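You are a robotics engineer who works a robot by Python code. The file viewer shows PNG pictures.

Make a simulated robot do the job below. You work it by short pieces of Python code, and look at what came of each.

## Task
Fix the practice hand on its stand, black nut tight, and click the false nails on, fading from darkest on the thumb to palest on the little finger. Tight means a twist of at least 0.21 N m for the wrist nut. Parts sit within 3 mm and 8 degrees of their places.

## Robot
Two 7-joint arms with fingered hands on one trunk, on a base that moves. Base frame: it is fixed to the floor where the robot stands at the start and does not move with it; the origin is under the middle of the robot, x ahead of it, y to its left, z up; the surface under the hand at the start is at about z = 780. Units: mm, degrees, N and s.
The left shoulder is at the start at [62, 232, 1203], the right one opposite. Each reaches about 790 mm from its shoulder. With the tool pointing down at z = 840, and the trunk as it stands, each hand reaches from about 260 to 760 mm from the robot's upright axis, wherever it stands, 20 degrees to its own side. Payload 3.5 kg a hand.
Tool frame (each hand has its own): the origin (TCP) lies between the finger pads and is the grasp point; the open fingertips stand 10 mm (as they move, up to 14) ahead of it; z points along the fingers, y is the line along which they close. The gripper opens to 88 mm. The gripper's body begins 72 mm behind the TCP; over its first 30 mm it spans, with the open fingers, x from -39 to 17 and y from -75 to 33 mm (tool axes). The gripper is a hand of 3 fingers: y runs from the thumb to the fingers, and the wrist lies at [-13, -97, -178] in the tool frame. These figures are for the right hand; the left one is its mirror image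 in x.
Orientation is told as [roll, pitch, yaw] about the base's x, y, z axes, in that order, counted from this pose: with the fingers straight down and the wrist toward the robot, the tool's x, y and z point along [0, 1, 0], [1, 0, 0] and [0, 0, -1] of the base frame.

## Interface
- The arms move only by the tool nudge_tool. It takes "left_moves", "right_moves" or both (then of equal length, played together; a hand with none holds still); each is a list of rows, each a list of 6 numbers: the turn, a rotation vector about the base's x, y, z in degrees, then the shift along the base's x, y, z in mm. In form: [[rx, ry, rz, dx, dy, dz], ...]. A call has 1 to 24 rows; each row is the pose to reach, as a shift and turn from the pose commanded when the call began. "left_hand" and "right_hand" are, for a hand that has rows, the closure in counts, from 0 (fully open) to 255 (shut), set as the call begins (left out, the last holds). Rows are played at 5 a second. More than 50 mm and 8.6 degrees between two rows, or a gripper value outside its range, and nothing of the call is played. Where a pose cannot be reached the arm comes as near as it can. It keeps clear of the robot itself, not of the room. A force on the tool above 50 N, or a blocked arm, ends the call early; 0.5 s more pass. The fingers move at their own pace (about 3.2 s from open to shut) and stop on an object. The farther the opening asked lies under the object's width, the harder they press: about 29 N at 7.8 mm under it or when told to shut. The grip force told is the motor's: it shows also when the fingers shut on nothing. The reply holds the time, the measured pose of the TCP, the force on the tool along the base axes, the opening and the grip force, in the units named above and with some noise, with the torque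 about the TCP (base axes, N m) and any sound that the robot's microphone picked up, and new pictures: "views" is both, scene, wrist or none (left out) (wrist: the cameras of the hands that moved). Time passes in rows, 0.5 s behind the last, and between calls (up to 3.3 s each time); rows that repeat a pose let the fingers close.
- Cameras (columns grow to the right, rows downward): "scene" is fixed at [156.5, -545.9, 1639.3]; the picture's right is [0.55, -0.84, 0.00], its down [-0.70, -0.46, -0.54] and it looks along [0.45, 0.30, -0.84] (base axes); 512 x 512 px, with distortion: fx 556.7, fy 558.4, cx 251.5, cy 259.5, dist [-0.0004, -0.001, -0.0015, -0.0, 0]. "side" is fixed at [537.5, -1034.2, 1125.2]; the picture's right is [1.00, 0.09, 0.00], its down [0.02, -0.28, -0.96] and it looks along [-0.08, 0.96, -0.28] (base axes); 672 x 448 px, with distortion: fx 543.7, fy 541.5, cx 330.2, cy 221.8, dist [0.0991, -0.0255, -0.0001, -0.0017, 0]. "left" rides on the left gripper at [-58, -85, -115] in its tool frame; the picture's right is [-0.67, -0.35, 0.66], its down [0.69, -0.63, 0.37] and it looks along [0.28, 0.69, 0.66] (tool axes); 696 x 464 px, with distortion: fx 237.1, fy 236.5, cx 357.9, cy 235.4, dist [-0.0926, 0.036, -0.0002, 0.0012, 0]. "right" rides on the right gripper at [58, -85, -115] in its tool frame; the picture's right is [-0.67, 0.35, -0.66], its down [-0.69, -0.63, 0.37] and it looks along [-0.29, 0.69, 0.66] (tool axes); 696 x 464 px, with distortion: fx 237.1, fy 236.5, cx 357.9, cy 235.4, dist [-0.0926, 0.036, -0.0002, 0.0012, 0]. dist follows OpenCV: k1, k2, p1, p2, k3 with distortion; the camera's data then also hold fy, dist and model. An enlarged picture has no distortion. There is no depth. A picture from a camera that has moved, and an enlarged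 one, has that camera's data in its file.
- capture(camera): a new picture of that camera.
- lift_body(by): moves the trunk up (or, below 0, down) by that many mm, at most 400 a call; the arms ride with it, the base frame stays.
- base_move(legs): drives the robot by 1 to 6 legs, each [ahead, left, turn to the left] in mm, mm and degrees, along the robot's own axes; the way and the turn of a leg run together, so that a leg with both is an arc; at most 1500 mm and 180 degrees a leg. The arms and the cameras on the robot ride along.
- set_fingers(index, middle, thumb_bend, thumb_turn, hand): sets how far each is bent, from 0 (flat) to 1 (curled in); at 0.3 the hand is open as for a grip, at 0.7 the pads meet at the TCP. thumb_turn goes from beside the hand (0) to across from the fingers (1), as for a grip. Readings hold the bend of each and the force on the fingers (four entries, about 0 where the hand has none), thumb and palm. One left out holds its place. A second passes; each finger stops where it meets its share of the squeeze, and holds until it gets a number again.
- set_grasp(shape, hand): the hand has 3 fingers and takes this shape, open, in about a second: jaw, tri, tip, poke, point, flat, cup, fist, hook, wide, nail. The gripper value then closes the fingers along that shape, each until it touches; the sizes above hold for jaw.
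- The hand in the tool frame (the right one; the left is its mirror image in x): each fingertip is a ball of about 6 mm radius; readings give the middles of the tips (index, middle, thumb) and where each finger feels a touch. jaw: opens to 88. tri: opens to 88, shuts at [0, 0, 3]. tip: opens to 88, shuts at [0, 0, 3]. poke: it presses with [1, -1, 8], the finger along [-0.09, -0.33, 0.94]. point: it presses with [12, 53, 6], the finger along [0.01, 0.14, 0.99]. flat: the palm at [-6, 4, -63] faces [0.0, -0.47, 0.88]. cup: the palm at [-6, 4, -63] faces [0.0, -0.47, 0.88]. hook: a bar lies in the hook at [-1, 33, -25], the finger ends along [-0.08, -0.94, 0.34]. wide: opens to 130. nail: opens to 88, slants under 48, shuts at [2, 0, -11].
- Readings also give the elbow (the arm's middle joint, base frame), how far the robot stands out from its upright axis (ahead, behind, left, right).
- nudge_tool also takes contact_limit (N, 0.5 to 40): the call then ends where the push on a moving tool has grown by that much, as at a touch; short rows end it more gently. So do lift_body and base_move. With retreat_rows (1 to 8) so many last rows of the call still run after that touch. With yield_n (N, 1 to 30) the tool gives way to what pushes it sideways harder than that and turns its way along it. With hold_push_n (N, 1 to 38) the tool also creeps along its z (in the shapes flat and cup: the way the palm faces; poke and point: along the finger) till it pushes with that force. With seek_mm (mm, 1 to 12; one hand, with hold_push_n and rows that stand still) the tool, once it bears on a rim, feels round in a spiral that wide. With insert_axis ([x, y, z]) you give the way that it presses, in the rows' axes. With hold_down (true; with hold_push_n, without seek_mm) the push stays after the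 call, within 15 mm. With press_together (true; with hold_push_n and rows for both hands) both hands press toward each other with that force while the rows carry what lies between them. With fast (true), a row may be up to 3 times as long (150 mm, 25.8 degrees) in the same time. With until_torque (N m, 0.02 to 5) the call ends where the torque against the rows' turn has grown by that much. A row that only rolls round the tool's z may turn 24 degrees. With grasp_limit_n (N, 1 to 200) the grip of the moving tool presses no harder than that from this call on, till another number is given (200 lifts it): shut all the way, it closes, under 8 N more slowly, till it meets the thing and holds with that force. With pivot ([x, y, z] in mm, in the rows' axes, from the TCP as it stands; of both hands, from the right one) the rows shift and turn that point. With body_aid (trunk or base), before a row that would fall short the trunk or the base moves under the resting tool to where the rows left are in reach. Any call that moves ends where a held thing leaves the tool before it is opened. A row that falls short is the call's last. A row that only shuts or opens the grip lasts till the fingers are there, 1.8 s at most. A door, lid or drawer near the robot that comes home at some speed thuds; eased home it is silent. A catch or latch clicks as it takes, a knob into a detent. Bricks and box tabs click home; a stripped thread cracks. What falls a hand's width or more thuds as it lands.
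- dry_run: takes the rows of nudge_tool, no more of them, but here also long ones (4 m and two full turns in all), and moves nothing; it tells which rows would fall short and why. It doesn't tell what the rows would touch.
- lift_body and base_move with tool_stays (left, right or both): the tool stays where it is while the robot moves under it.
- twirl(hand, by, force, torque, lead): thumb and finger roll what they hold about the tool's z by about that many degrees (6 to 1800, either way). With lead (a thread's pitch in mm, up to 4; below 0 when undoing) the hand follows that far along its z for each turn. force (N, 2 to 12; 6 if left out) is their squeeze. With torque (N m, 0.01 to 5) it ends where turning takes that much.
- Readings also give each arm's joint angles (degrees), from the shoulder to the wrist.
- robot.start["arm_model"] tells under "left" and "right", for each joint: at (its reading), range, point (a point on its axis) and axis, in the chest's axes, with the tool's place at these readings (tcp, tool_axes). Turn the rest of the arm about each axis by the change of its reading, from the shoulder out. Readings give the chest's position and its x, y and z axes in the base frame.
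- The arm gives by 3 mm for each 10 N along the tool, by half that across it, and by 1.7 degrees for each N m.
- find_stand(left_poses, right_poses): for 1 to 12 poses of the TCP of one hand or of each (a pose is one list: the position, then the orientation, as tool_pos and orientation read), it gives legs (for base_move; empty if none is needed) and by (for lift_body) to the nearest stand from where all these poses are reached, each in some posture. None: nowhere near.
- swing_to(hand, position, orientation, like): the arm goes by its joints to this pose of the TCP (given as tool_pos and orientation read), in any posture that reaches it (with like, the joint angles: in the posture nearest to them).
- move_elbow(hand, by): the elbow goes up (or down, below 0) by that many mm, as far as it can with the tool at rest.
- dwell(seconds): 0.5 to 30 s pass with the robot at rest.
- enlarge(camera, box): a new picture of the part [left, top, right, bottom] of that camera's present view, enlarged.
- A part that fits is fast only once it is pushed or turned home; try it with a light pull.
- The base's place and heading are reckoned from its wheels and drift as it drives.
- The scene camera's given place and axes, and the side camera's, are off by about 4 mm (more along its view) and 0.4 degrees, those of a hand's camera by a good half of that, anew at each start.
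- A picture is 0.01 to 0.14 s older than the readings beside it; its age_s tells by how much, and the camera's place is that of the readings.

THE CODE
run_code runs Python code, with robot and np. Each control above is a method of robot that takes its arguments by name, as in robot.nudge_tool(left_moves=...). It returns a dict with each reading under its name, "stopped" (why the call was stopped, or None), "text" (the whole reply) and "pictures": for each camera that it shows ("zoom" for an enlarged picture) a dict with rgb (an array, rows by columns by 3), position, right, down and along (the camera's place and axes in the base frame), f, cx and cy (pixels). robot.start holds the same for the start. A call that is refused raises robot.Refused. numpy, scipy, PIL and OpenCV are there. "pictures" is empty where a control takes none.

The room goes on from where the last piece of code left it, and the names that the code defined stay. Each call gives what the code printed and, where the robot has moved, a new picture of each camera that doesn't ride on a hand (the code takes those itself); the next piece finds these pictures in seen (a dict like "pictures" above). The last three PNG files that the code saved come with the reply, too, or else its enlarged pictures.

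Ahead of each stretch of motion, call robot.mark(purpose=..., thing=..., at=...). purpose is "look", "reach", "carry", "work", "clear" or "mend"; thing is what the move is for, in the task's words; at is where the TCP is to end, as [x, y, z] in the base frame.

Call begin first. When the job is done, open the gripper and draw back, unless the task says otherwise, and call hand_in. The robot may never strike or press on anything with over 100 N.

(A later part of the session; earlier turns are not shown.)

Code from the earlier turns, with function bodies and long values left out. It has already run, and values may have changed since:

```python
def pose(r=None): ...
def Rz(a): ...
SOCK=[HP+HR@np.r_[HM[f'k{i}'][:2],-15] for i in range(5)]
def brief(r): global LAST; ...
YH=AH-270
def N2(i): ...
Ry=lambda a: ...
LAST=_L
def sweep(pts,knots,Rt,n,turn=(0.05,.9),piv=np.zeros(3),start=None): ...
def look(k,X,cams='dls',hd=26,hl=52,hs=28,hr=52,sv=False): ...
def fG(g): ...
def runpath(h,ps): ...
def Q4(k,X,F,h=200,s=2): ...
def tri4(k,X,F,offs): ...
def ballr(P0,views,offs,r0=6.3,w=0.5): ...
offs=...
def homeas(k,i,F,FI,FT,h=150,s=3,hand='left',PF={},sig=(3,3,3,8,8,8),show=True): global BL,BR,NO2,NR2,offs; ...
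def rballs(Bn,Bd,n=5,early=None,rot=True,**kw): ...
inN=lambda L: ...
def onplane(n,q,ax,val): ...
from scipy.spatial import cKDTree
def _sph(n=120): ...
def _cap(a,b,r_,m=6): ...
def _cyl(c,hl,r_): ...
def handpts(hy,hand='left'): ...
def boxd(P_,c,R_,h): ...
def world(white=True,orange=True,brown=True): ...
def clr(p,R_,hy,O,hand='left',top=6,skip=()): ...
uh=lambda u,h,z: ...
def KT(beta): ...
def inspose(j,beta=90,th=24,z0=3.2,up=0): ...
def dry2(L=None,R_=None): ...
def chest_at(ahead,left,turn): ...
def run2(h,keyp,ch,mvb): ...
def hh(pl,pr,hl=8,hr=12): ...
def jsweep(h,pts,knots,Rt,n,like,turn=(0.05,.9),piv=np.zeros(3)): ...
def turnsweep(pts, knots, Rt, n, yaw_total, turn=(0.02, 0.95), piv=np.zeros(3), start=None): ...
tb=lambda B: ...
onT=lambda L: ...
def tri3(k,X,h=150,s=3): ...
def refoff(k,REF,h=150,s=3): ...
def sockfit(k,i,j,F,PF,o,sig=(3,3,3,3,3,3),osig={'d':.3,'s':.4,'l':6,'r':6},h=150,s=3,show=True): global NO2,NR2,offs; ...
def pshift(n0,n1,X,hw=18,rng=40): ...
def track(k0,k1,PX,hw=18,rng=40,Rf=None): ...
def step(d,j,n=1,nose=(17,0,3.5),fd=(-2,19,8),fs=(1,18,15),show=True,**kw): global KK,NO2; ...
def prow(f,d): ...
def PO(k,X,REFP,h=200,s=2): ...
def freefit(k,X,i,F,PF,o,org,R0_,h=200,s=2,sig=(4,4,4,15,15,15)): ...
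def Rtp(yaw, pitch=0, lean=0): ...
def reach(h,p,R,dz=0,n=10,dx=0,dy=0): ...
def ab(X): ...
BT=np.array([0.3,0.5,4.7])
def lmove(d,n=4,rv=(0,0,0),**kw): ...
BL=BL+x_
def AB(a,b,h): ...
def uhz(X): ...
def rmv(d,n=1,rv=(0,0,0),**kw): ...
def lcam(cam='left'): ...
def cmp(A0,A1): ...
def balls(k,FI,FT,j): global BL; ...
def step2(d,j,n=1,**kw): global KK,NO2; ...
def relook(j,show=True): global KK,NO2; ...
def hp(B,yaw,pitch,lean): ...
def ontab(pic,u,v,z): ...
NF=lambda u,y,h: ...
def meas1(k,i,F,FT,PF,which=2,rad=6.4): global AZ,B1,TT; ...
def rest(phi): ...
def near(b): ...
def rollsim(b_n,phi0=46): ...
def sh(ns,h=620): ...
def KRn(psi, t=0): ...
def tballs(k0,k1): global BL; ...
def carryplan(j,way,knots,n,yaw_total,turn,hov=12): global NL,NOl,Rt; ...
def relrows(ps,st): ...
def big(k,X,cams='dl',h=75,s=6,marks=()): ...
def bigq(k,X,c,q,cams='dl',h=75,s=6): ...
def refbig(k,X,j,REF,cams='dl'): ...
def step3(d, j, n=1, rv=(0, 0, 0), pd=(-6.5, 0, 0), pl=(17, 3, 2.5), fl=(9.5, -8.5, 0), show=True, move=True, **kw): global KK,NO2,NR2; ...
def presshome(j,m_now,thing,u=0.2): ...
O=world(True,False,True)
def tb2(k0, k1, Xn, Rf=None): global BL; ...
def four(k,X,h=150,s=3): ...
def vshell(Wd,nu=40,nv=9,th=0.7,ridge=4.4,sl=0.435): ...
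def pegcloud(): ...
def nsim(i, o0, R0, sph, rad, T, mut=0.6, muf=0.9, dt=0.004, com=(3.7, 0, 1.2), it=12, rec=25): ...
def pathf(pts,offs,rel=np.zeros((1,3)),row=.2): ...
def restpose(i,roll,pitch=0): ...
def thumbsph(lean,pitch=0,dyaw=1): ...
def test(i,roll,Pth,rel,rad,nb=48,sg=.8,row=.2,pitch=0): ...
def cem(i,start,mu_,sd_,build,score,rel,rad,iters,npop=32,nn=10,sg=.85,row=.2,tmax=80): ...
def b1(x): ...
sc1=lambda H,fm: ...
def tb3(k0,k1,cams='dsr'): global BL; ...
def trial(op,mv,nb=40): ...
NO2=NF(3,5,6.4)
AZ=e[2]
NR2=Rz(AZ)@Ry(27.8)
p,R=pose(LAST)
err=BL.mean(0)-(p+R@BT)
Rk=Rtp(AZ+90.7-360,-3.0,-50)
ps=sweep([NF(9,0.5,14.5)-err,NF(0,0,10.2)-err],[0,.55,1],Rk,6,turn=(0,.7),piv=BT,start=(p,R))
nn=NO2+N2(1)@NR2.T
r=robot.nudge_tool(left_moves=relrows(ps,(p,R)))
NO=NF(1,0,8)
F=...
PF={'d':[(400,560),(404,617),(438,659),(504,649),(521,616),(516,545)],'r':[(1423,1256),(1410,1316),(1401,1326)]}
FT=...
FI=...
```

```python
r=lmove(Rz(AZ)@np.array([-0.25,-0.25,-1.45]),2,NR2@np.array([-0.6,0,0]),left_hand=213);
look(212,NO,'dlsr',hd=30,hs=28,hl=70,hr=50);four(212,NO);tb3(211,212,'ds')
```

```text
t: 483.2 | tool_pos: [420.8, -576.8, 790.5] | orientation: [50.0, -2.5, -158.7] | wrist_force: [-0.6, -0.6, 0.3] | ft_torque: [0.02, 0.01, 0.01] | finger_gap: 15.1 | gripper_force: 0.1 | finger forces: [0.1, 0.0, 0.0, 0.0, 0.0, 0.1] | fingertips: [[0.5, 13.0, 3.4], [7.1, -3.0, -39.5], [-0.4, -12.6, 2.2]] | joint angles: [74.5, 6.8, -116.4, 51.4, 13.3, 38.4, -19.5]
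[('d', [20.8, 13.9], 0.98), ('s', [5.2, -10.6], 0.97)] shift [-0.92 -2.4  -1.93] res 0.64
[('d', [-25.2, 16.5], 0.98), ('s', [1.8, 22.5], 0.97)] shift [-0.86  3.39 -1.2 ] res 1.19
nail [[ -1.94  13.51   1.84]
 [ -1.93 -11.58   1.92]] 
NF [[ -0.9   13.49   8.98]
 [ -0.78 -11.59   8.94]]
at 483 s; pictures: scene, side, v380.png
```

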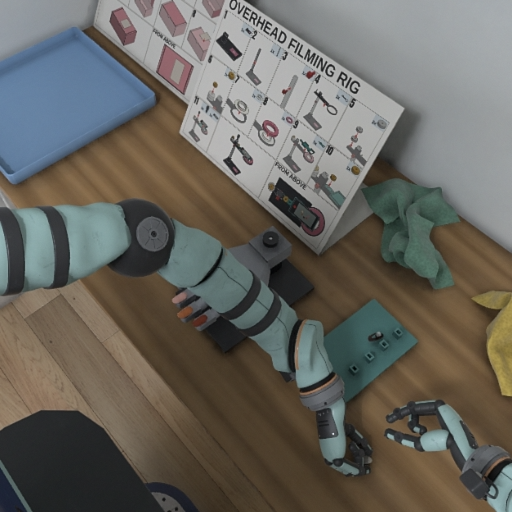

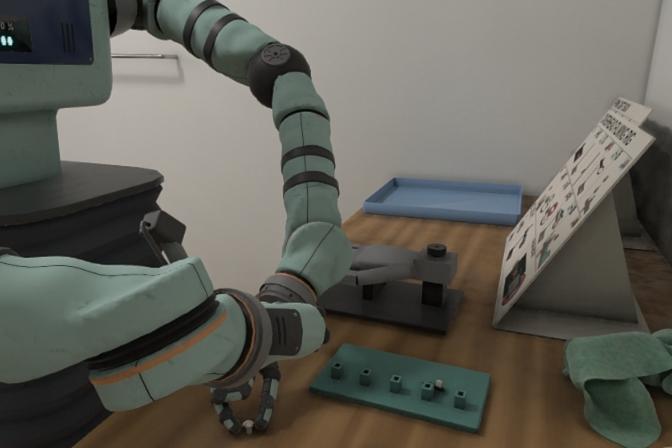

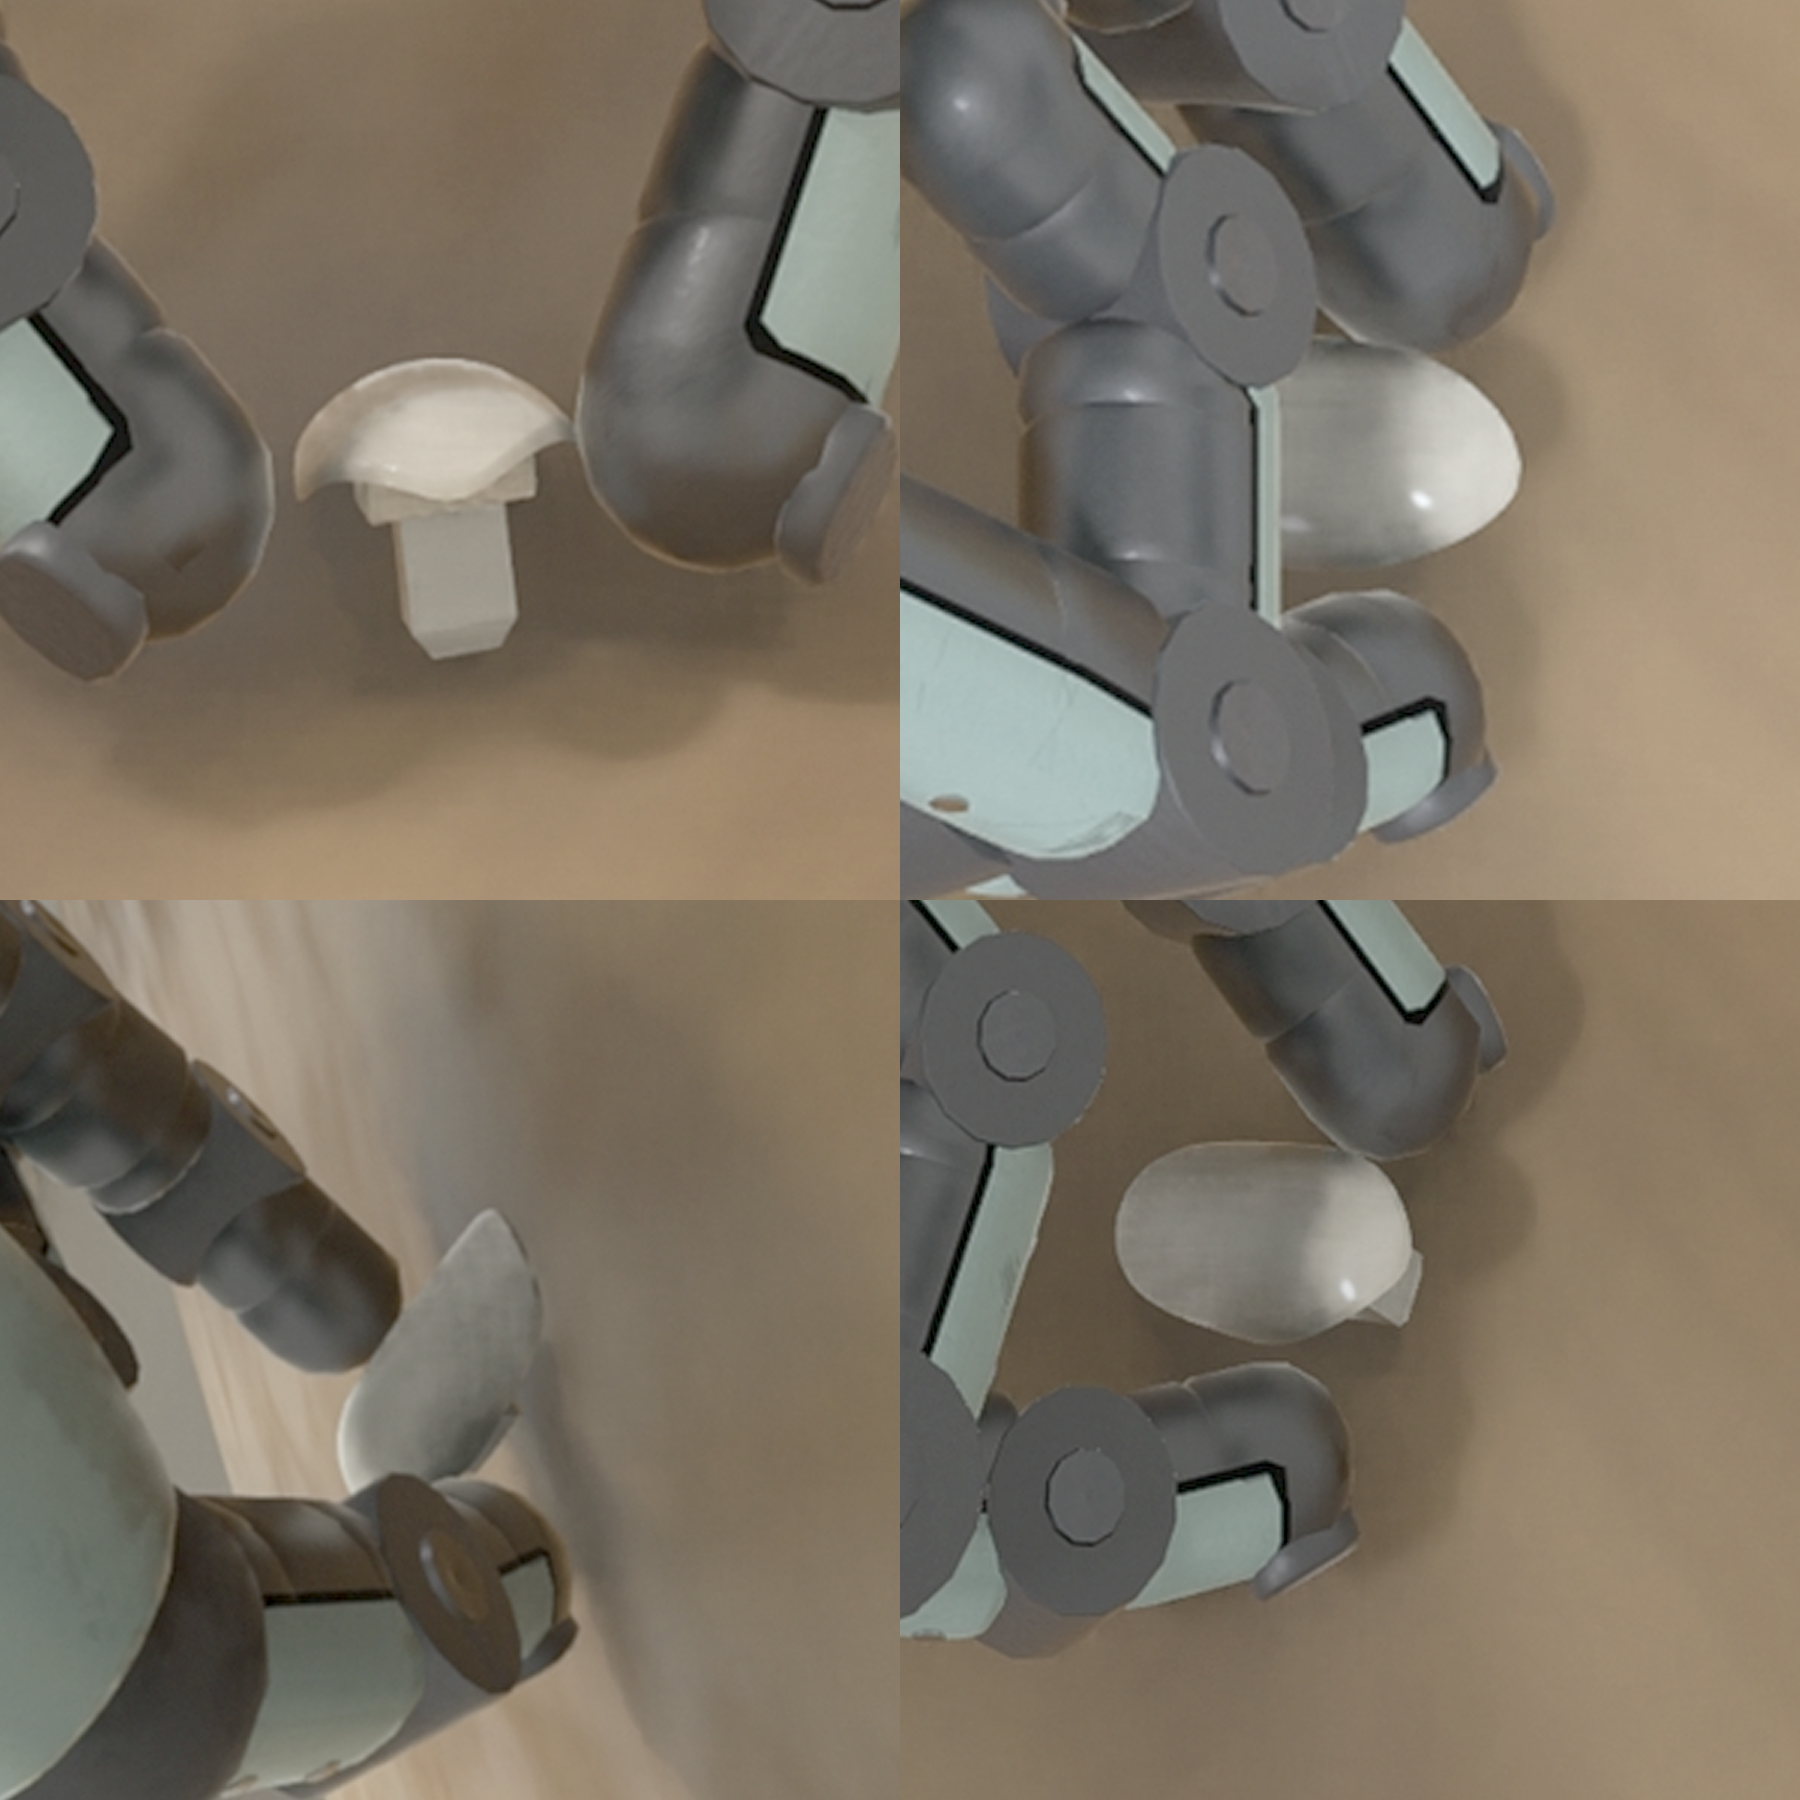

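```python
r=lmove(Rz(AZ)@np.array([0.6,-0.5,-0.25]),1);
look(213,NO,'dlsr',hd=30,hs=28,hl=70,hr=50);big(213,NO,'ds',150,3);tb3(212,213,'ds')
```

```text
t: 483.8 | tool_pos: [421.9, -575.7, 791.3] | orientation: [50.0, -2.5, -158.7] | wrist_force: [0.5, 0.3, 1.4] | ft_torque: [0.0, -0.01, -0.03] | finger_gap: 16.1 | gripper_force: 0.1 | finger forces: [0.0, 0.0, 0.0, 0.1, 0.0, 0.0] | fingertips: [[0.5, 13.0, 3.4], [6.8, -3.0, -39.1], [0.2, -14.0, 3.0]] | joint angles: [74.5, 7.1, -116.3, 51.8, 13.3, 38.2, -19.6]
[('d', [6.6, -7.0], 0.99), ('s', [-5.8, -7.6], 0.99)] shift [ 1.06 -0.95  0.09] res 0.09
[('d', [19.2, -8.7], 0.98), ('s', [-4.1, -17.5], 0.98)] shift [ 0.98 -2.67  0.1 ] res 0.24
nail [[ -1.06  12.55   2.42]
 [ -1.12 -14.25   2.46]] 
NF [[  0.15  12.54   9.07]
 [  0.19 -14.26   9.04]]
at 484 s; pictures: scene, side, v381.png
```

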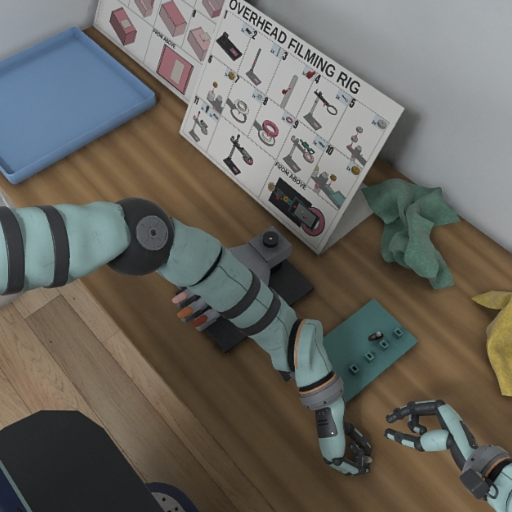

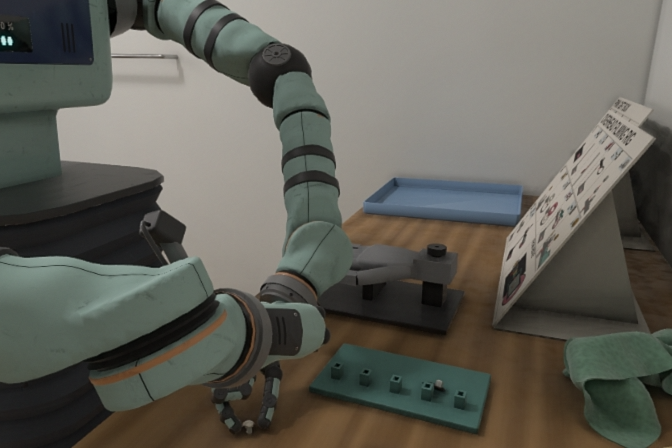

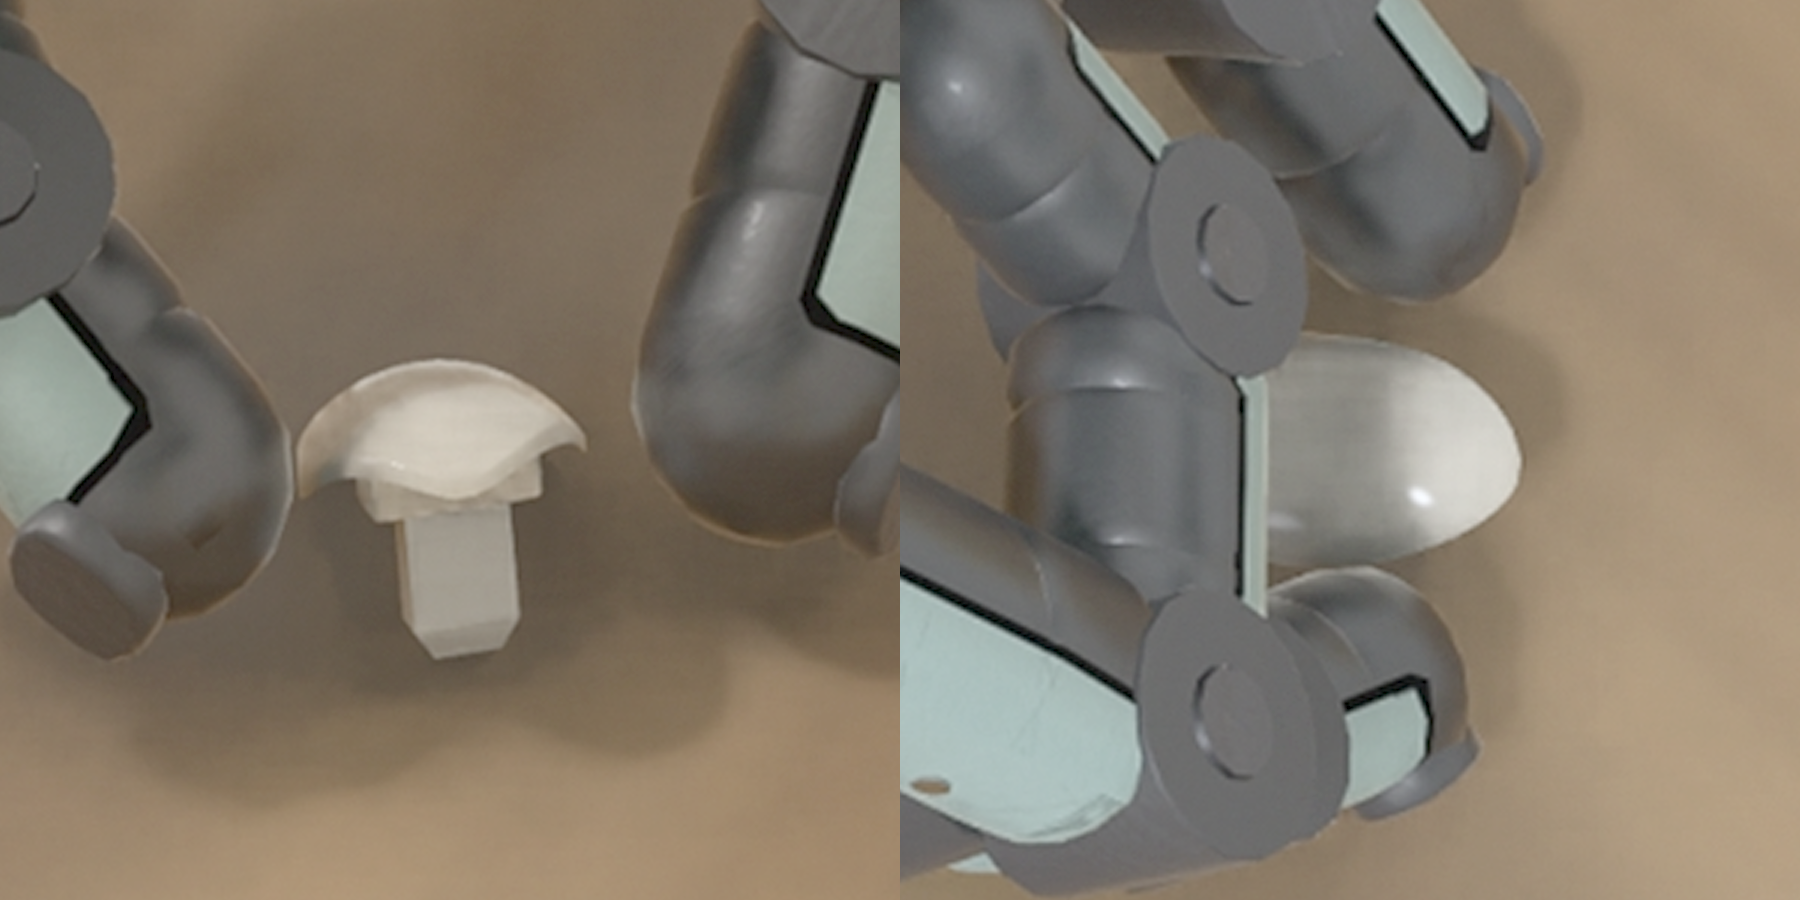

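```python
k=212;c,v=pshift('l211_n',f'l{k}_n',NO2+NR2@[14,0,3],22,45)
of={f'd{k}_n':offs['d211_n'],f'l{k}_n':offs['l211_n']+c}
for q in ((578,1628),(572,1645),(555,1668)):
    X=tri4(k,NO,{'d':(822,584),'l':q},of);print(X[1:] if isinstance(X,tuple) else '',((X[0] if isinstance(X,tuple) else X)-NF(0,0,0))@Rz(AZ))
```

```text
([5.6, 5.6],) [-18.46 -29.85   1.3 ]
([6.1, 6.1],) [-19.96 -30.14   2.2 ]
([6.6, 6.6],) [-22.56 -30.24   4.2 ]
at 484 s; pictures: none, as the robot has not moved
```

```python
r=lmove(Rz(AZ)@np.array([-0.1,0.75,-0.55]),1);
look(214,NO,'dlsr',hd=30,hs=28,hl=70,hr=50);big(214,NO,'ds',150,3);tb3(213,214,'ds')
```

```text
t: 484.2 | tool_pos: [419.8, -574.5, 790.0] | orientation: [50.0, -2.5, -158.7] | wrist_force: [0.2, 0.2, 0.2] | ft_torque: [0.04, 0.03, -0.01] | finger_gap: 16.1 | gripper_force: 0.1 | finger forces: [0.0, 0.0, 0.1, 0.1, 0.0, 0.0] | fingertips: [[0.5, 13.0, 3.4], [6.8, -3.0, -39.1], [0.2, -14.0, 3.0]] | joint angles: [74.4, 7.0, -116.3, 51.9, 13.3, 38.1, -19.7]
[('d', [-7.8, 4.2], 0.99), ('s', [-4.0, 6.4], 0.99)] shift [ 0.4   0.97 -0.72] res 0.18
[('d', [-7.0, 4.2], 0.99), ('s', [-4.0, 6.1], 0.99)] shift [ 0.42  0.89 -0.76] res 0.12
nail [[ -0.36  13.52   1.96]
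 [ -0.39 -13.36   1.98]] 
NF [[  0.56  13.51   8.35]
 [  0.62 -13.37   8.28]]
at 484 s; pictures: scene, side, v382.png
```

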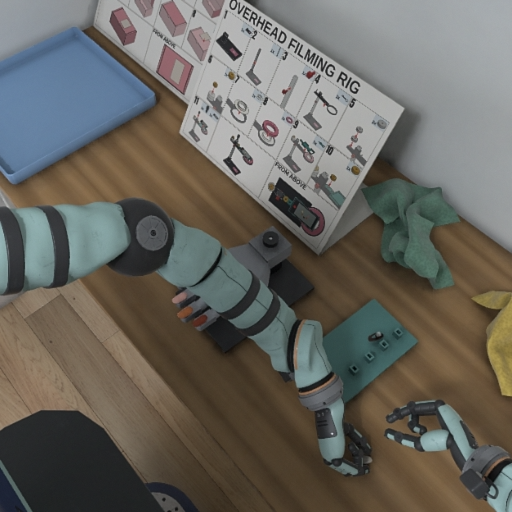

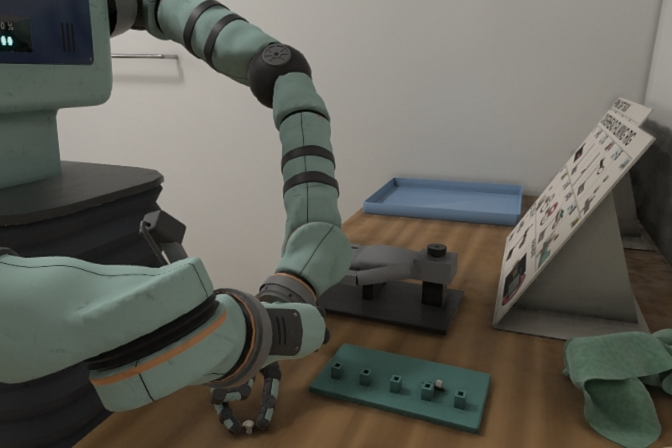

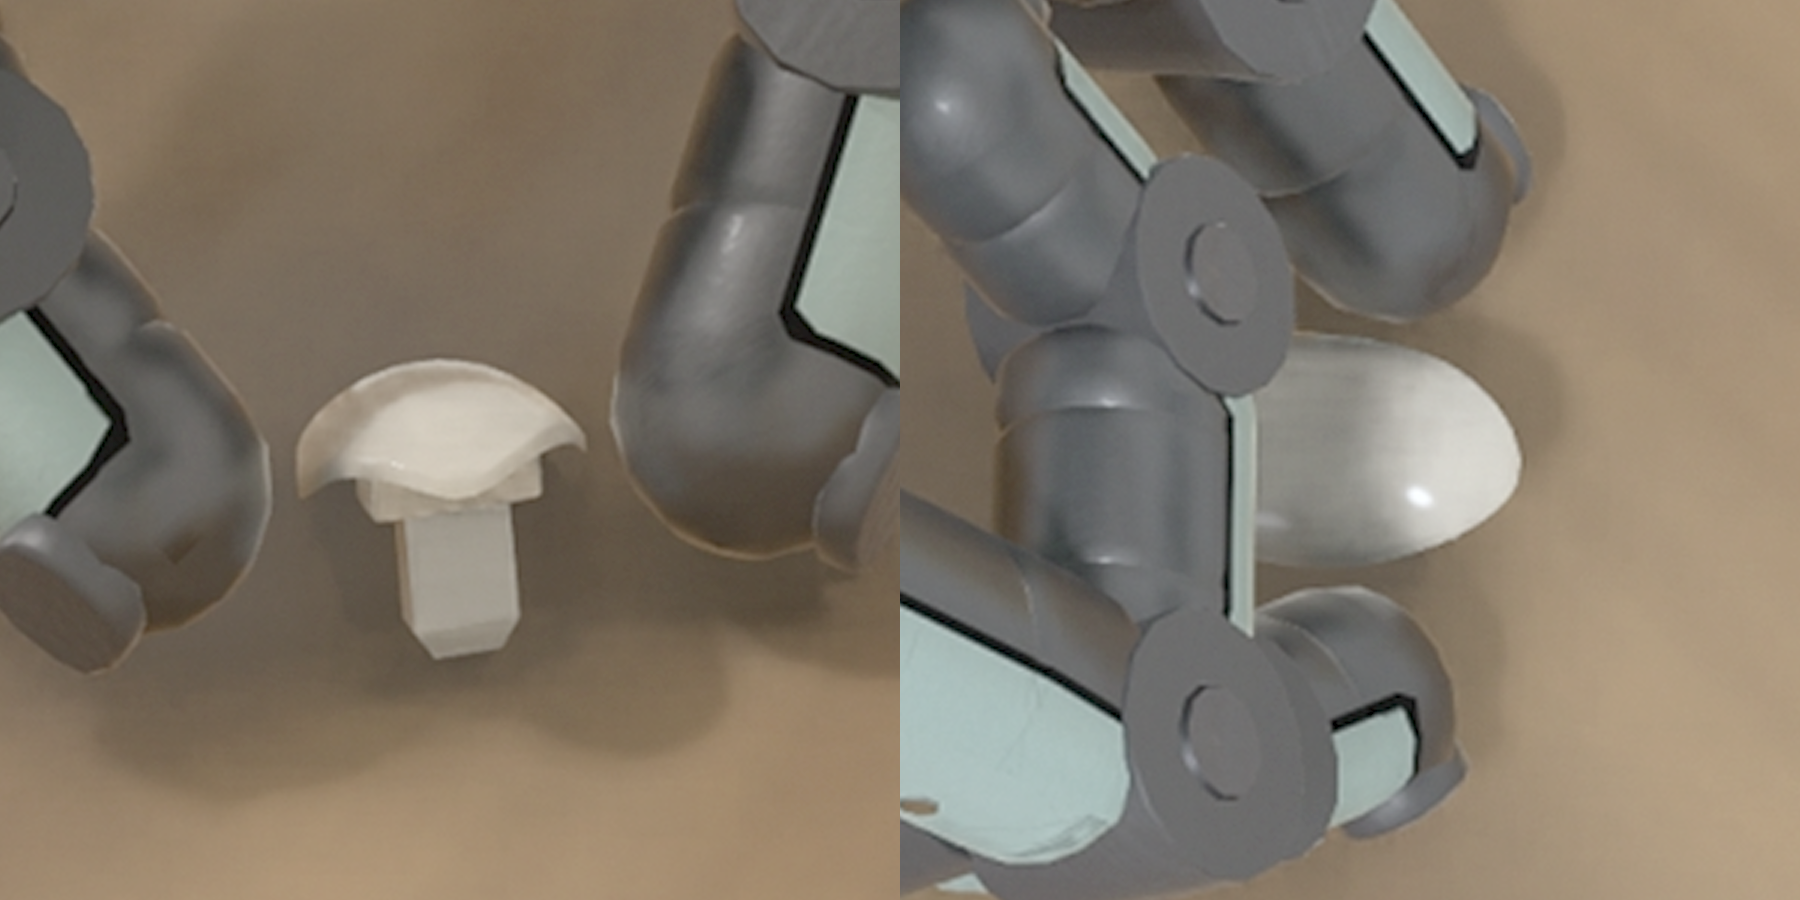

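```python
r=robot.nudge_tool(left_moves=[[0]*6],left_hand=225,grasp_limit_n=1.6);brief(r)
look(215,NO,'dlsr',hd=30,hs=28,hl=70,hr=50);big(215,NO,'ds',150,3);tb3(214,215,'ds')
```

```text
t: 485.3 | tool_pos: [419.7, -574.4, 790.0] | orientation: [50.0, -2.5, -158.7] | wrist_force: [0.0, 0.0, 0.5] | mean force: [0.02, 0.08, 0.08] | ft_torque: [0.01, 0.01, -0.01] | finger_gap: 11.6 | gripper_force: 1.7 | finger forces: [0.3, 0.1, 0.1, 0.0, 0.2, 0.0] | fingertips: [[0.7, 12.4, 2.3], [7.0, -3.1, -40.2], [-0.7, -11.1, 3.0]] | joint angles: [74.4, 7.0, -116.3, 51.9, 13.3, 38.1, -19.7]
[('d', [5.5, 0.2], 0.99), ('s', [-0.2, -5.1], 0.99)] shift [ 0.09 -0.75 -0.21] res 0.5
[('d', [-24.3, 3.6], 0.98), ('s', [-3.0, 19.1], 0.99)] shift [ 0.14  3.19 -0.01] res 0.07
nail [[ -0.19  12.77   1.81]
 [ -0.24 -10.17   2.03]] 
NF [[  0.64  12.77   8.13]
 [  0.76 -10.18   8.26]]
at 485 s; pictures: scene, side, v383.png
```

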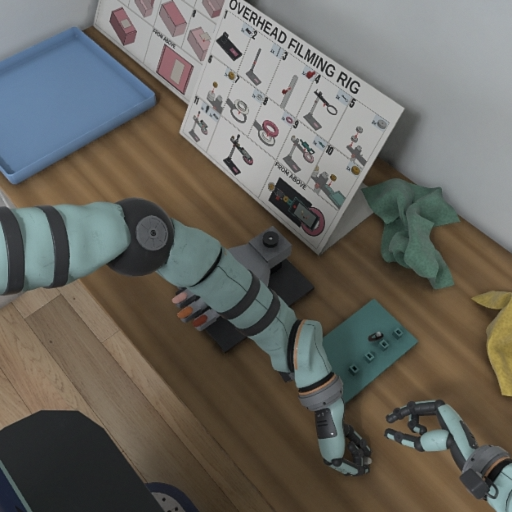

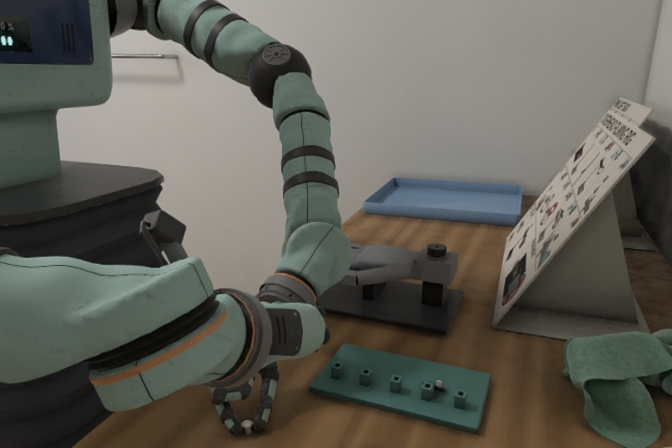

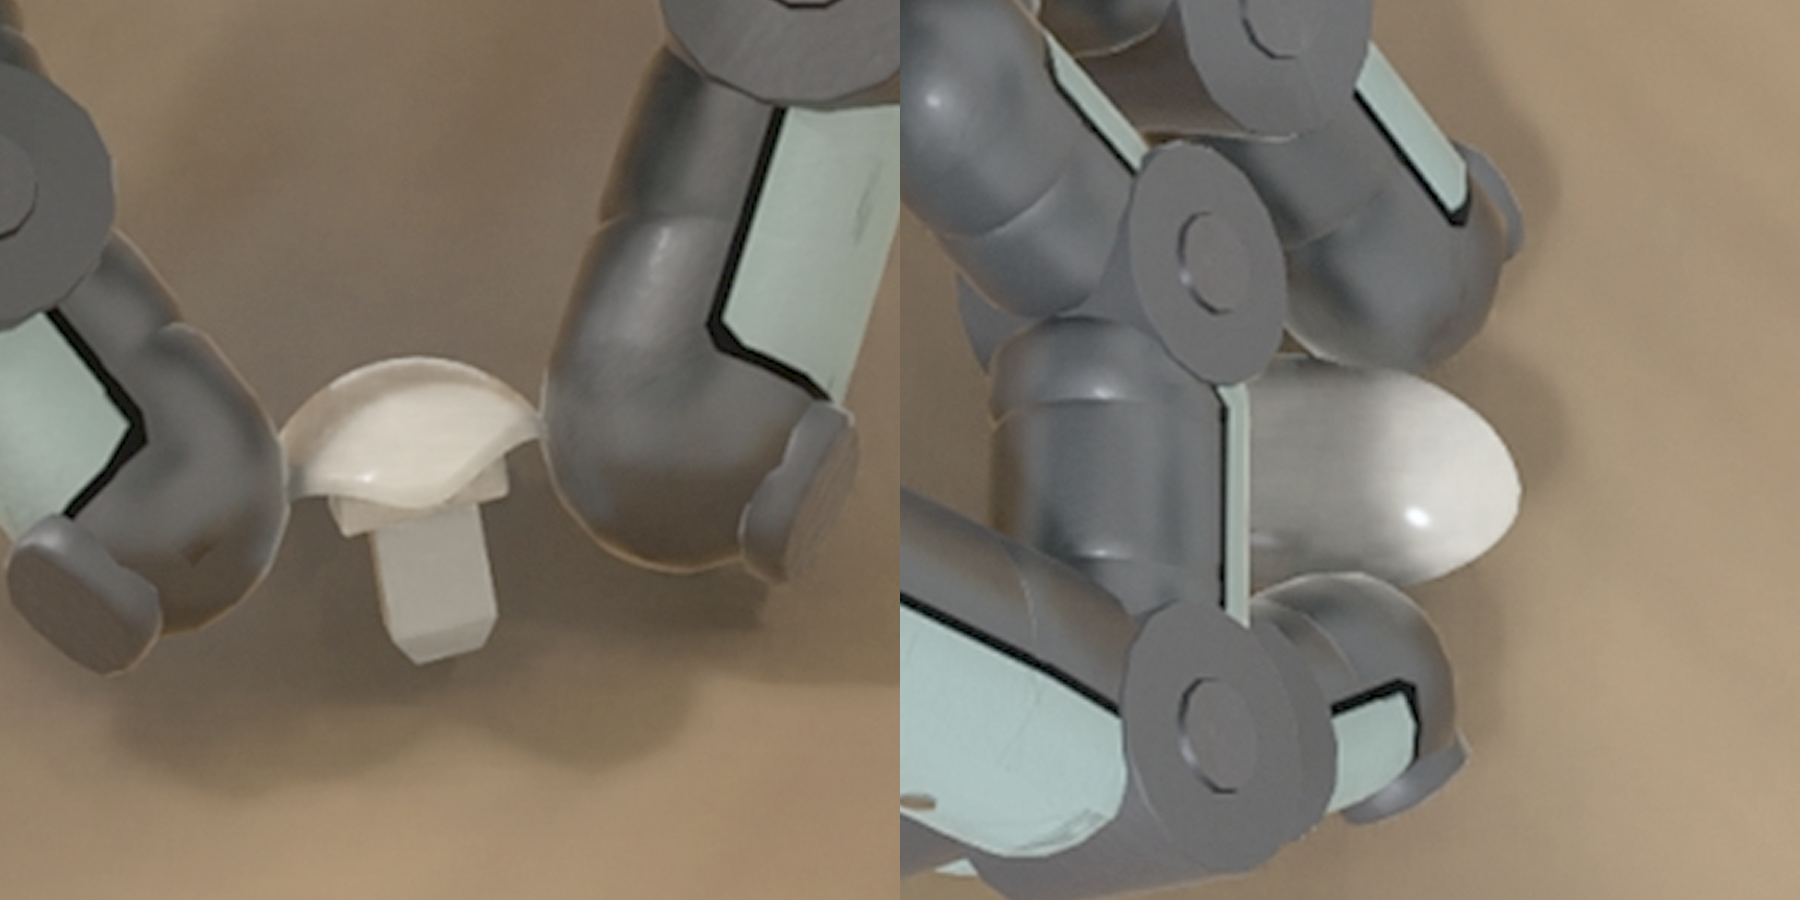

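```python
r=robot.nudge_tool(left_moves=[[0]*6],left_hand=238,grasp_limit_n=1.6);brief(r)
look(216,NO,'dlsr',hd=30,hs=28,hl=70,hr=50);big(216,NO,'ds',150,3);tb3(215,216,'ds')
```

```text
t: 486.0 | tool_pos: [419.7, -574.4, 790.0] | orientation: [50.0, -2.5, -158.7] | wrist_force: [0.7, 0.4, -0.2] | mean force: [-0.14, -0.56, -0.01] | ft_torque: [0.0, -0.02, -0.03] | finger_gap: 9.2 | gripper_force: 1.2 | finger forces: [0.8, 0.0, 0.0, 0.1, 0.7, 0.1] | fingertips: [[1.0, 11.9, 3.9], [7.1, -4.1, -41.9], [0.6, -10.0, 1.8]] | touch: [[-1.3, 6.4, 5.7], -, [-0.9, -3.6, 1.0]] | joint angles: [74.4, 7.0, -116.3, 51.9, 13.3, 38.1, -19.7]
[('d', [3.1, 0.7], 0.98), ('s', [1.4, -3.0], 0.96)] shift [-0.17 -0.44 -0.05] res 0.58
[('d', [-12.9, -0.7], 0.98), ('s', [-2.0, 8.7], 0.99)] shift [0.2  1.62 0.3 ] res 0.35
nail [[-0.32 12.33  1.69]
 [-0.2  -8.55  2.39]] 
NF [[ 0.47 12.33  8.08]
 [ 0.96 -8.56  8.57]]
at 486 s; pictures: scene, side, v384.png
```

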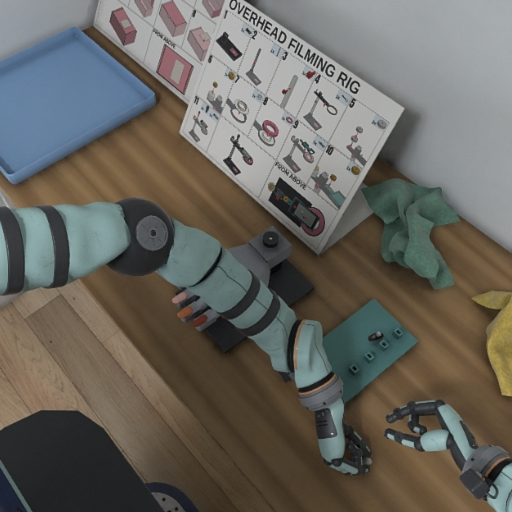

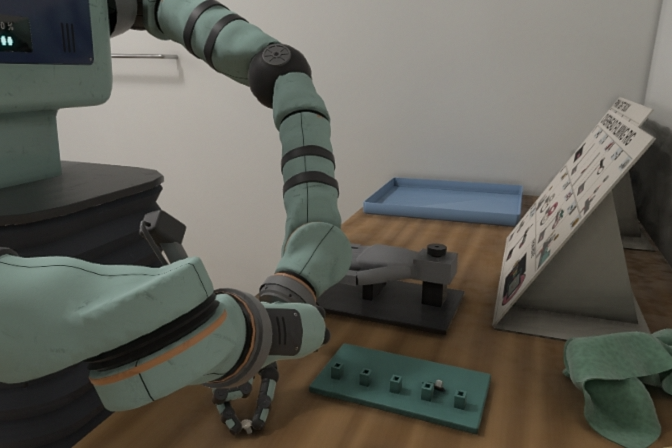

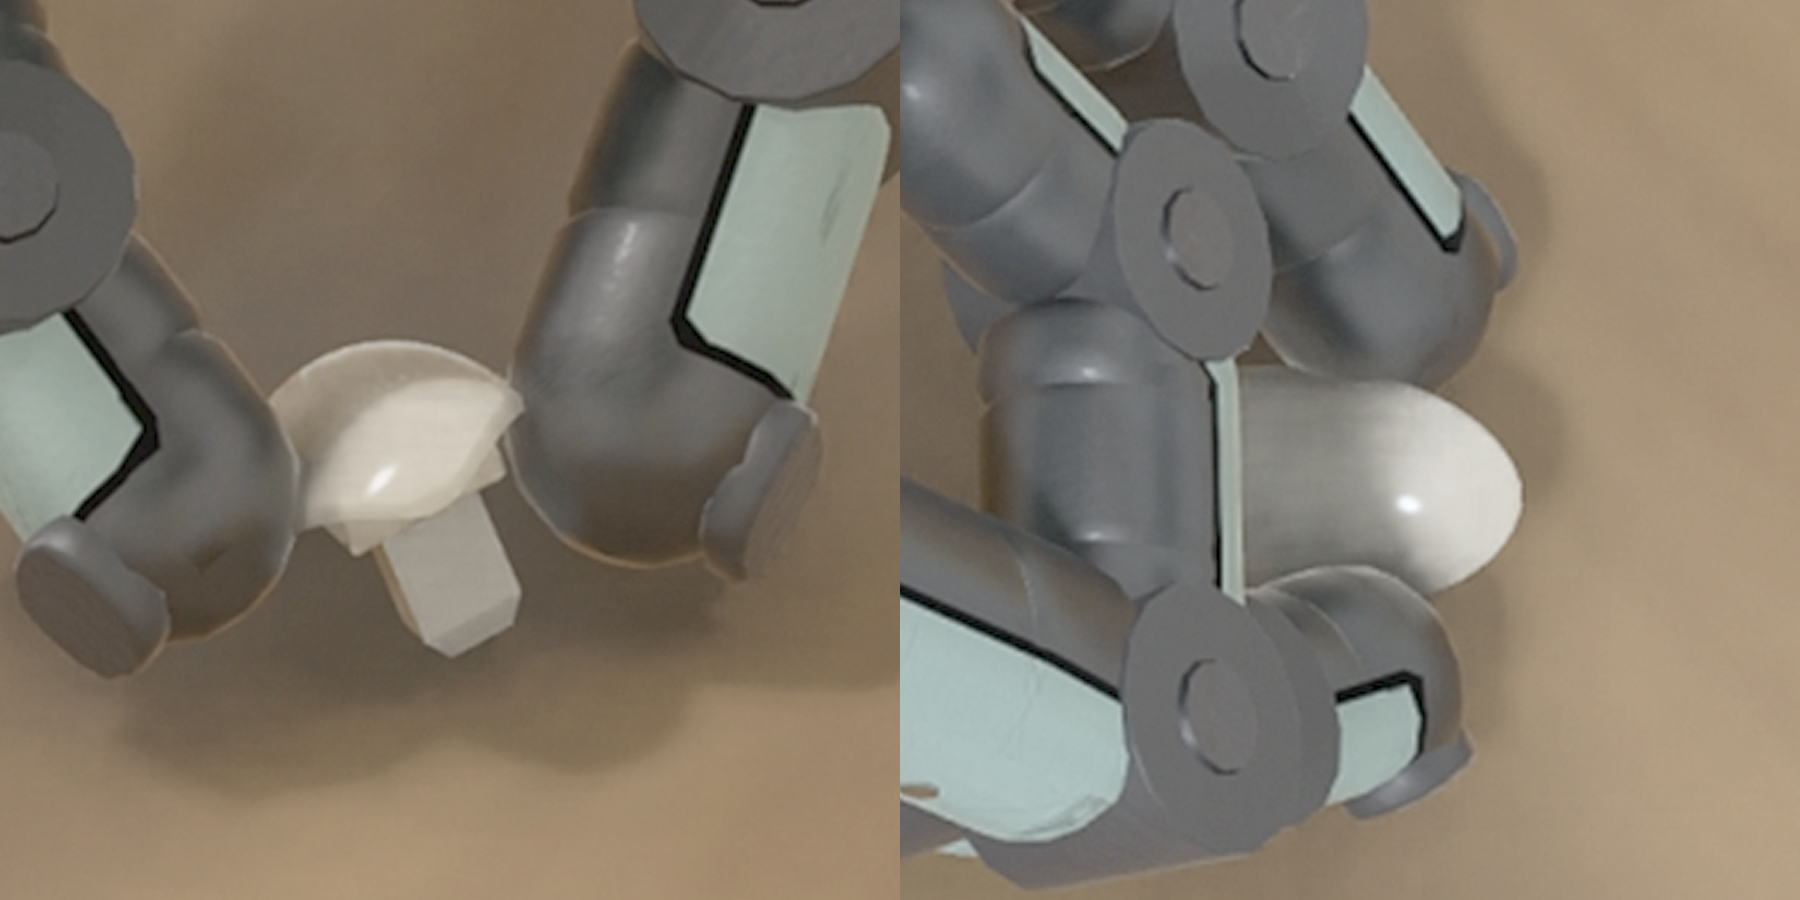

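```python
NF0=NF(0,0,0).copy()
robot.mark(purpose='mend',thing='palest false nail, rolled in the pinch',at=(pose(LAST)[0]+Rz(AZ)@[15,-8.5,9]).round(1).tolist())
rows=[np.r_[0,0,0,Rz(AZ)@np.array(d)].round(2).tolist() for d in [(0,0,0),(1,0.5,3),(6,-1,7.5),(12,-5,9.3),(15,-8.5,9.3)]]
r=robot.nudge_tool(left_moves=rows,left_hand=200);brief(r)
NO=NF0+Rz(AZ)@[7,2,10];look(217,NO,'dlsr',hd=34,hs=28,hl=70,hr=50);four(217,NO)
```

```text
t: 488.1 | tool_pos: [421.3, -556.9, 800.7] | orientation: [50.0, -2.5, -158.7] | wrist_force: [-0.4, -0.8, 0.2] | ft_torque: [0.03, 0.0, 0.02] | finger_gap: 18.9 | gripper_force: 0.1 | finger forces: [0.0, 0.0, 0.0, 0.1, 0.0, 0.0] | fingertips: [[-0.1, 15.2, 3.4], [7.2, -3.0, -40.7], [0.7, -16.1, 2.4]] | joint angles: [75.4, 11.9, -115.1, 59.1, 13.7, 35.5, -20.5]
at 488 s; pictures: scene, side, v385.png
```

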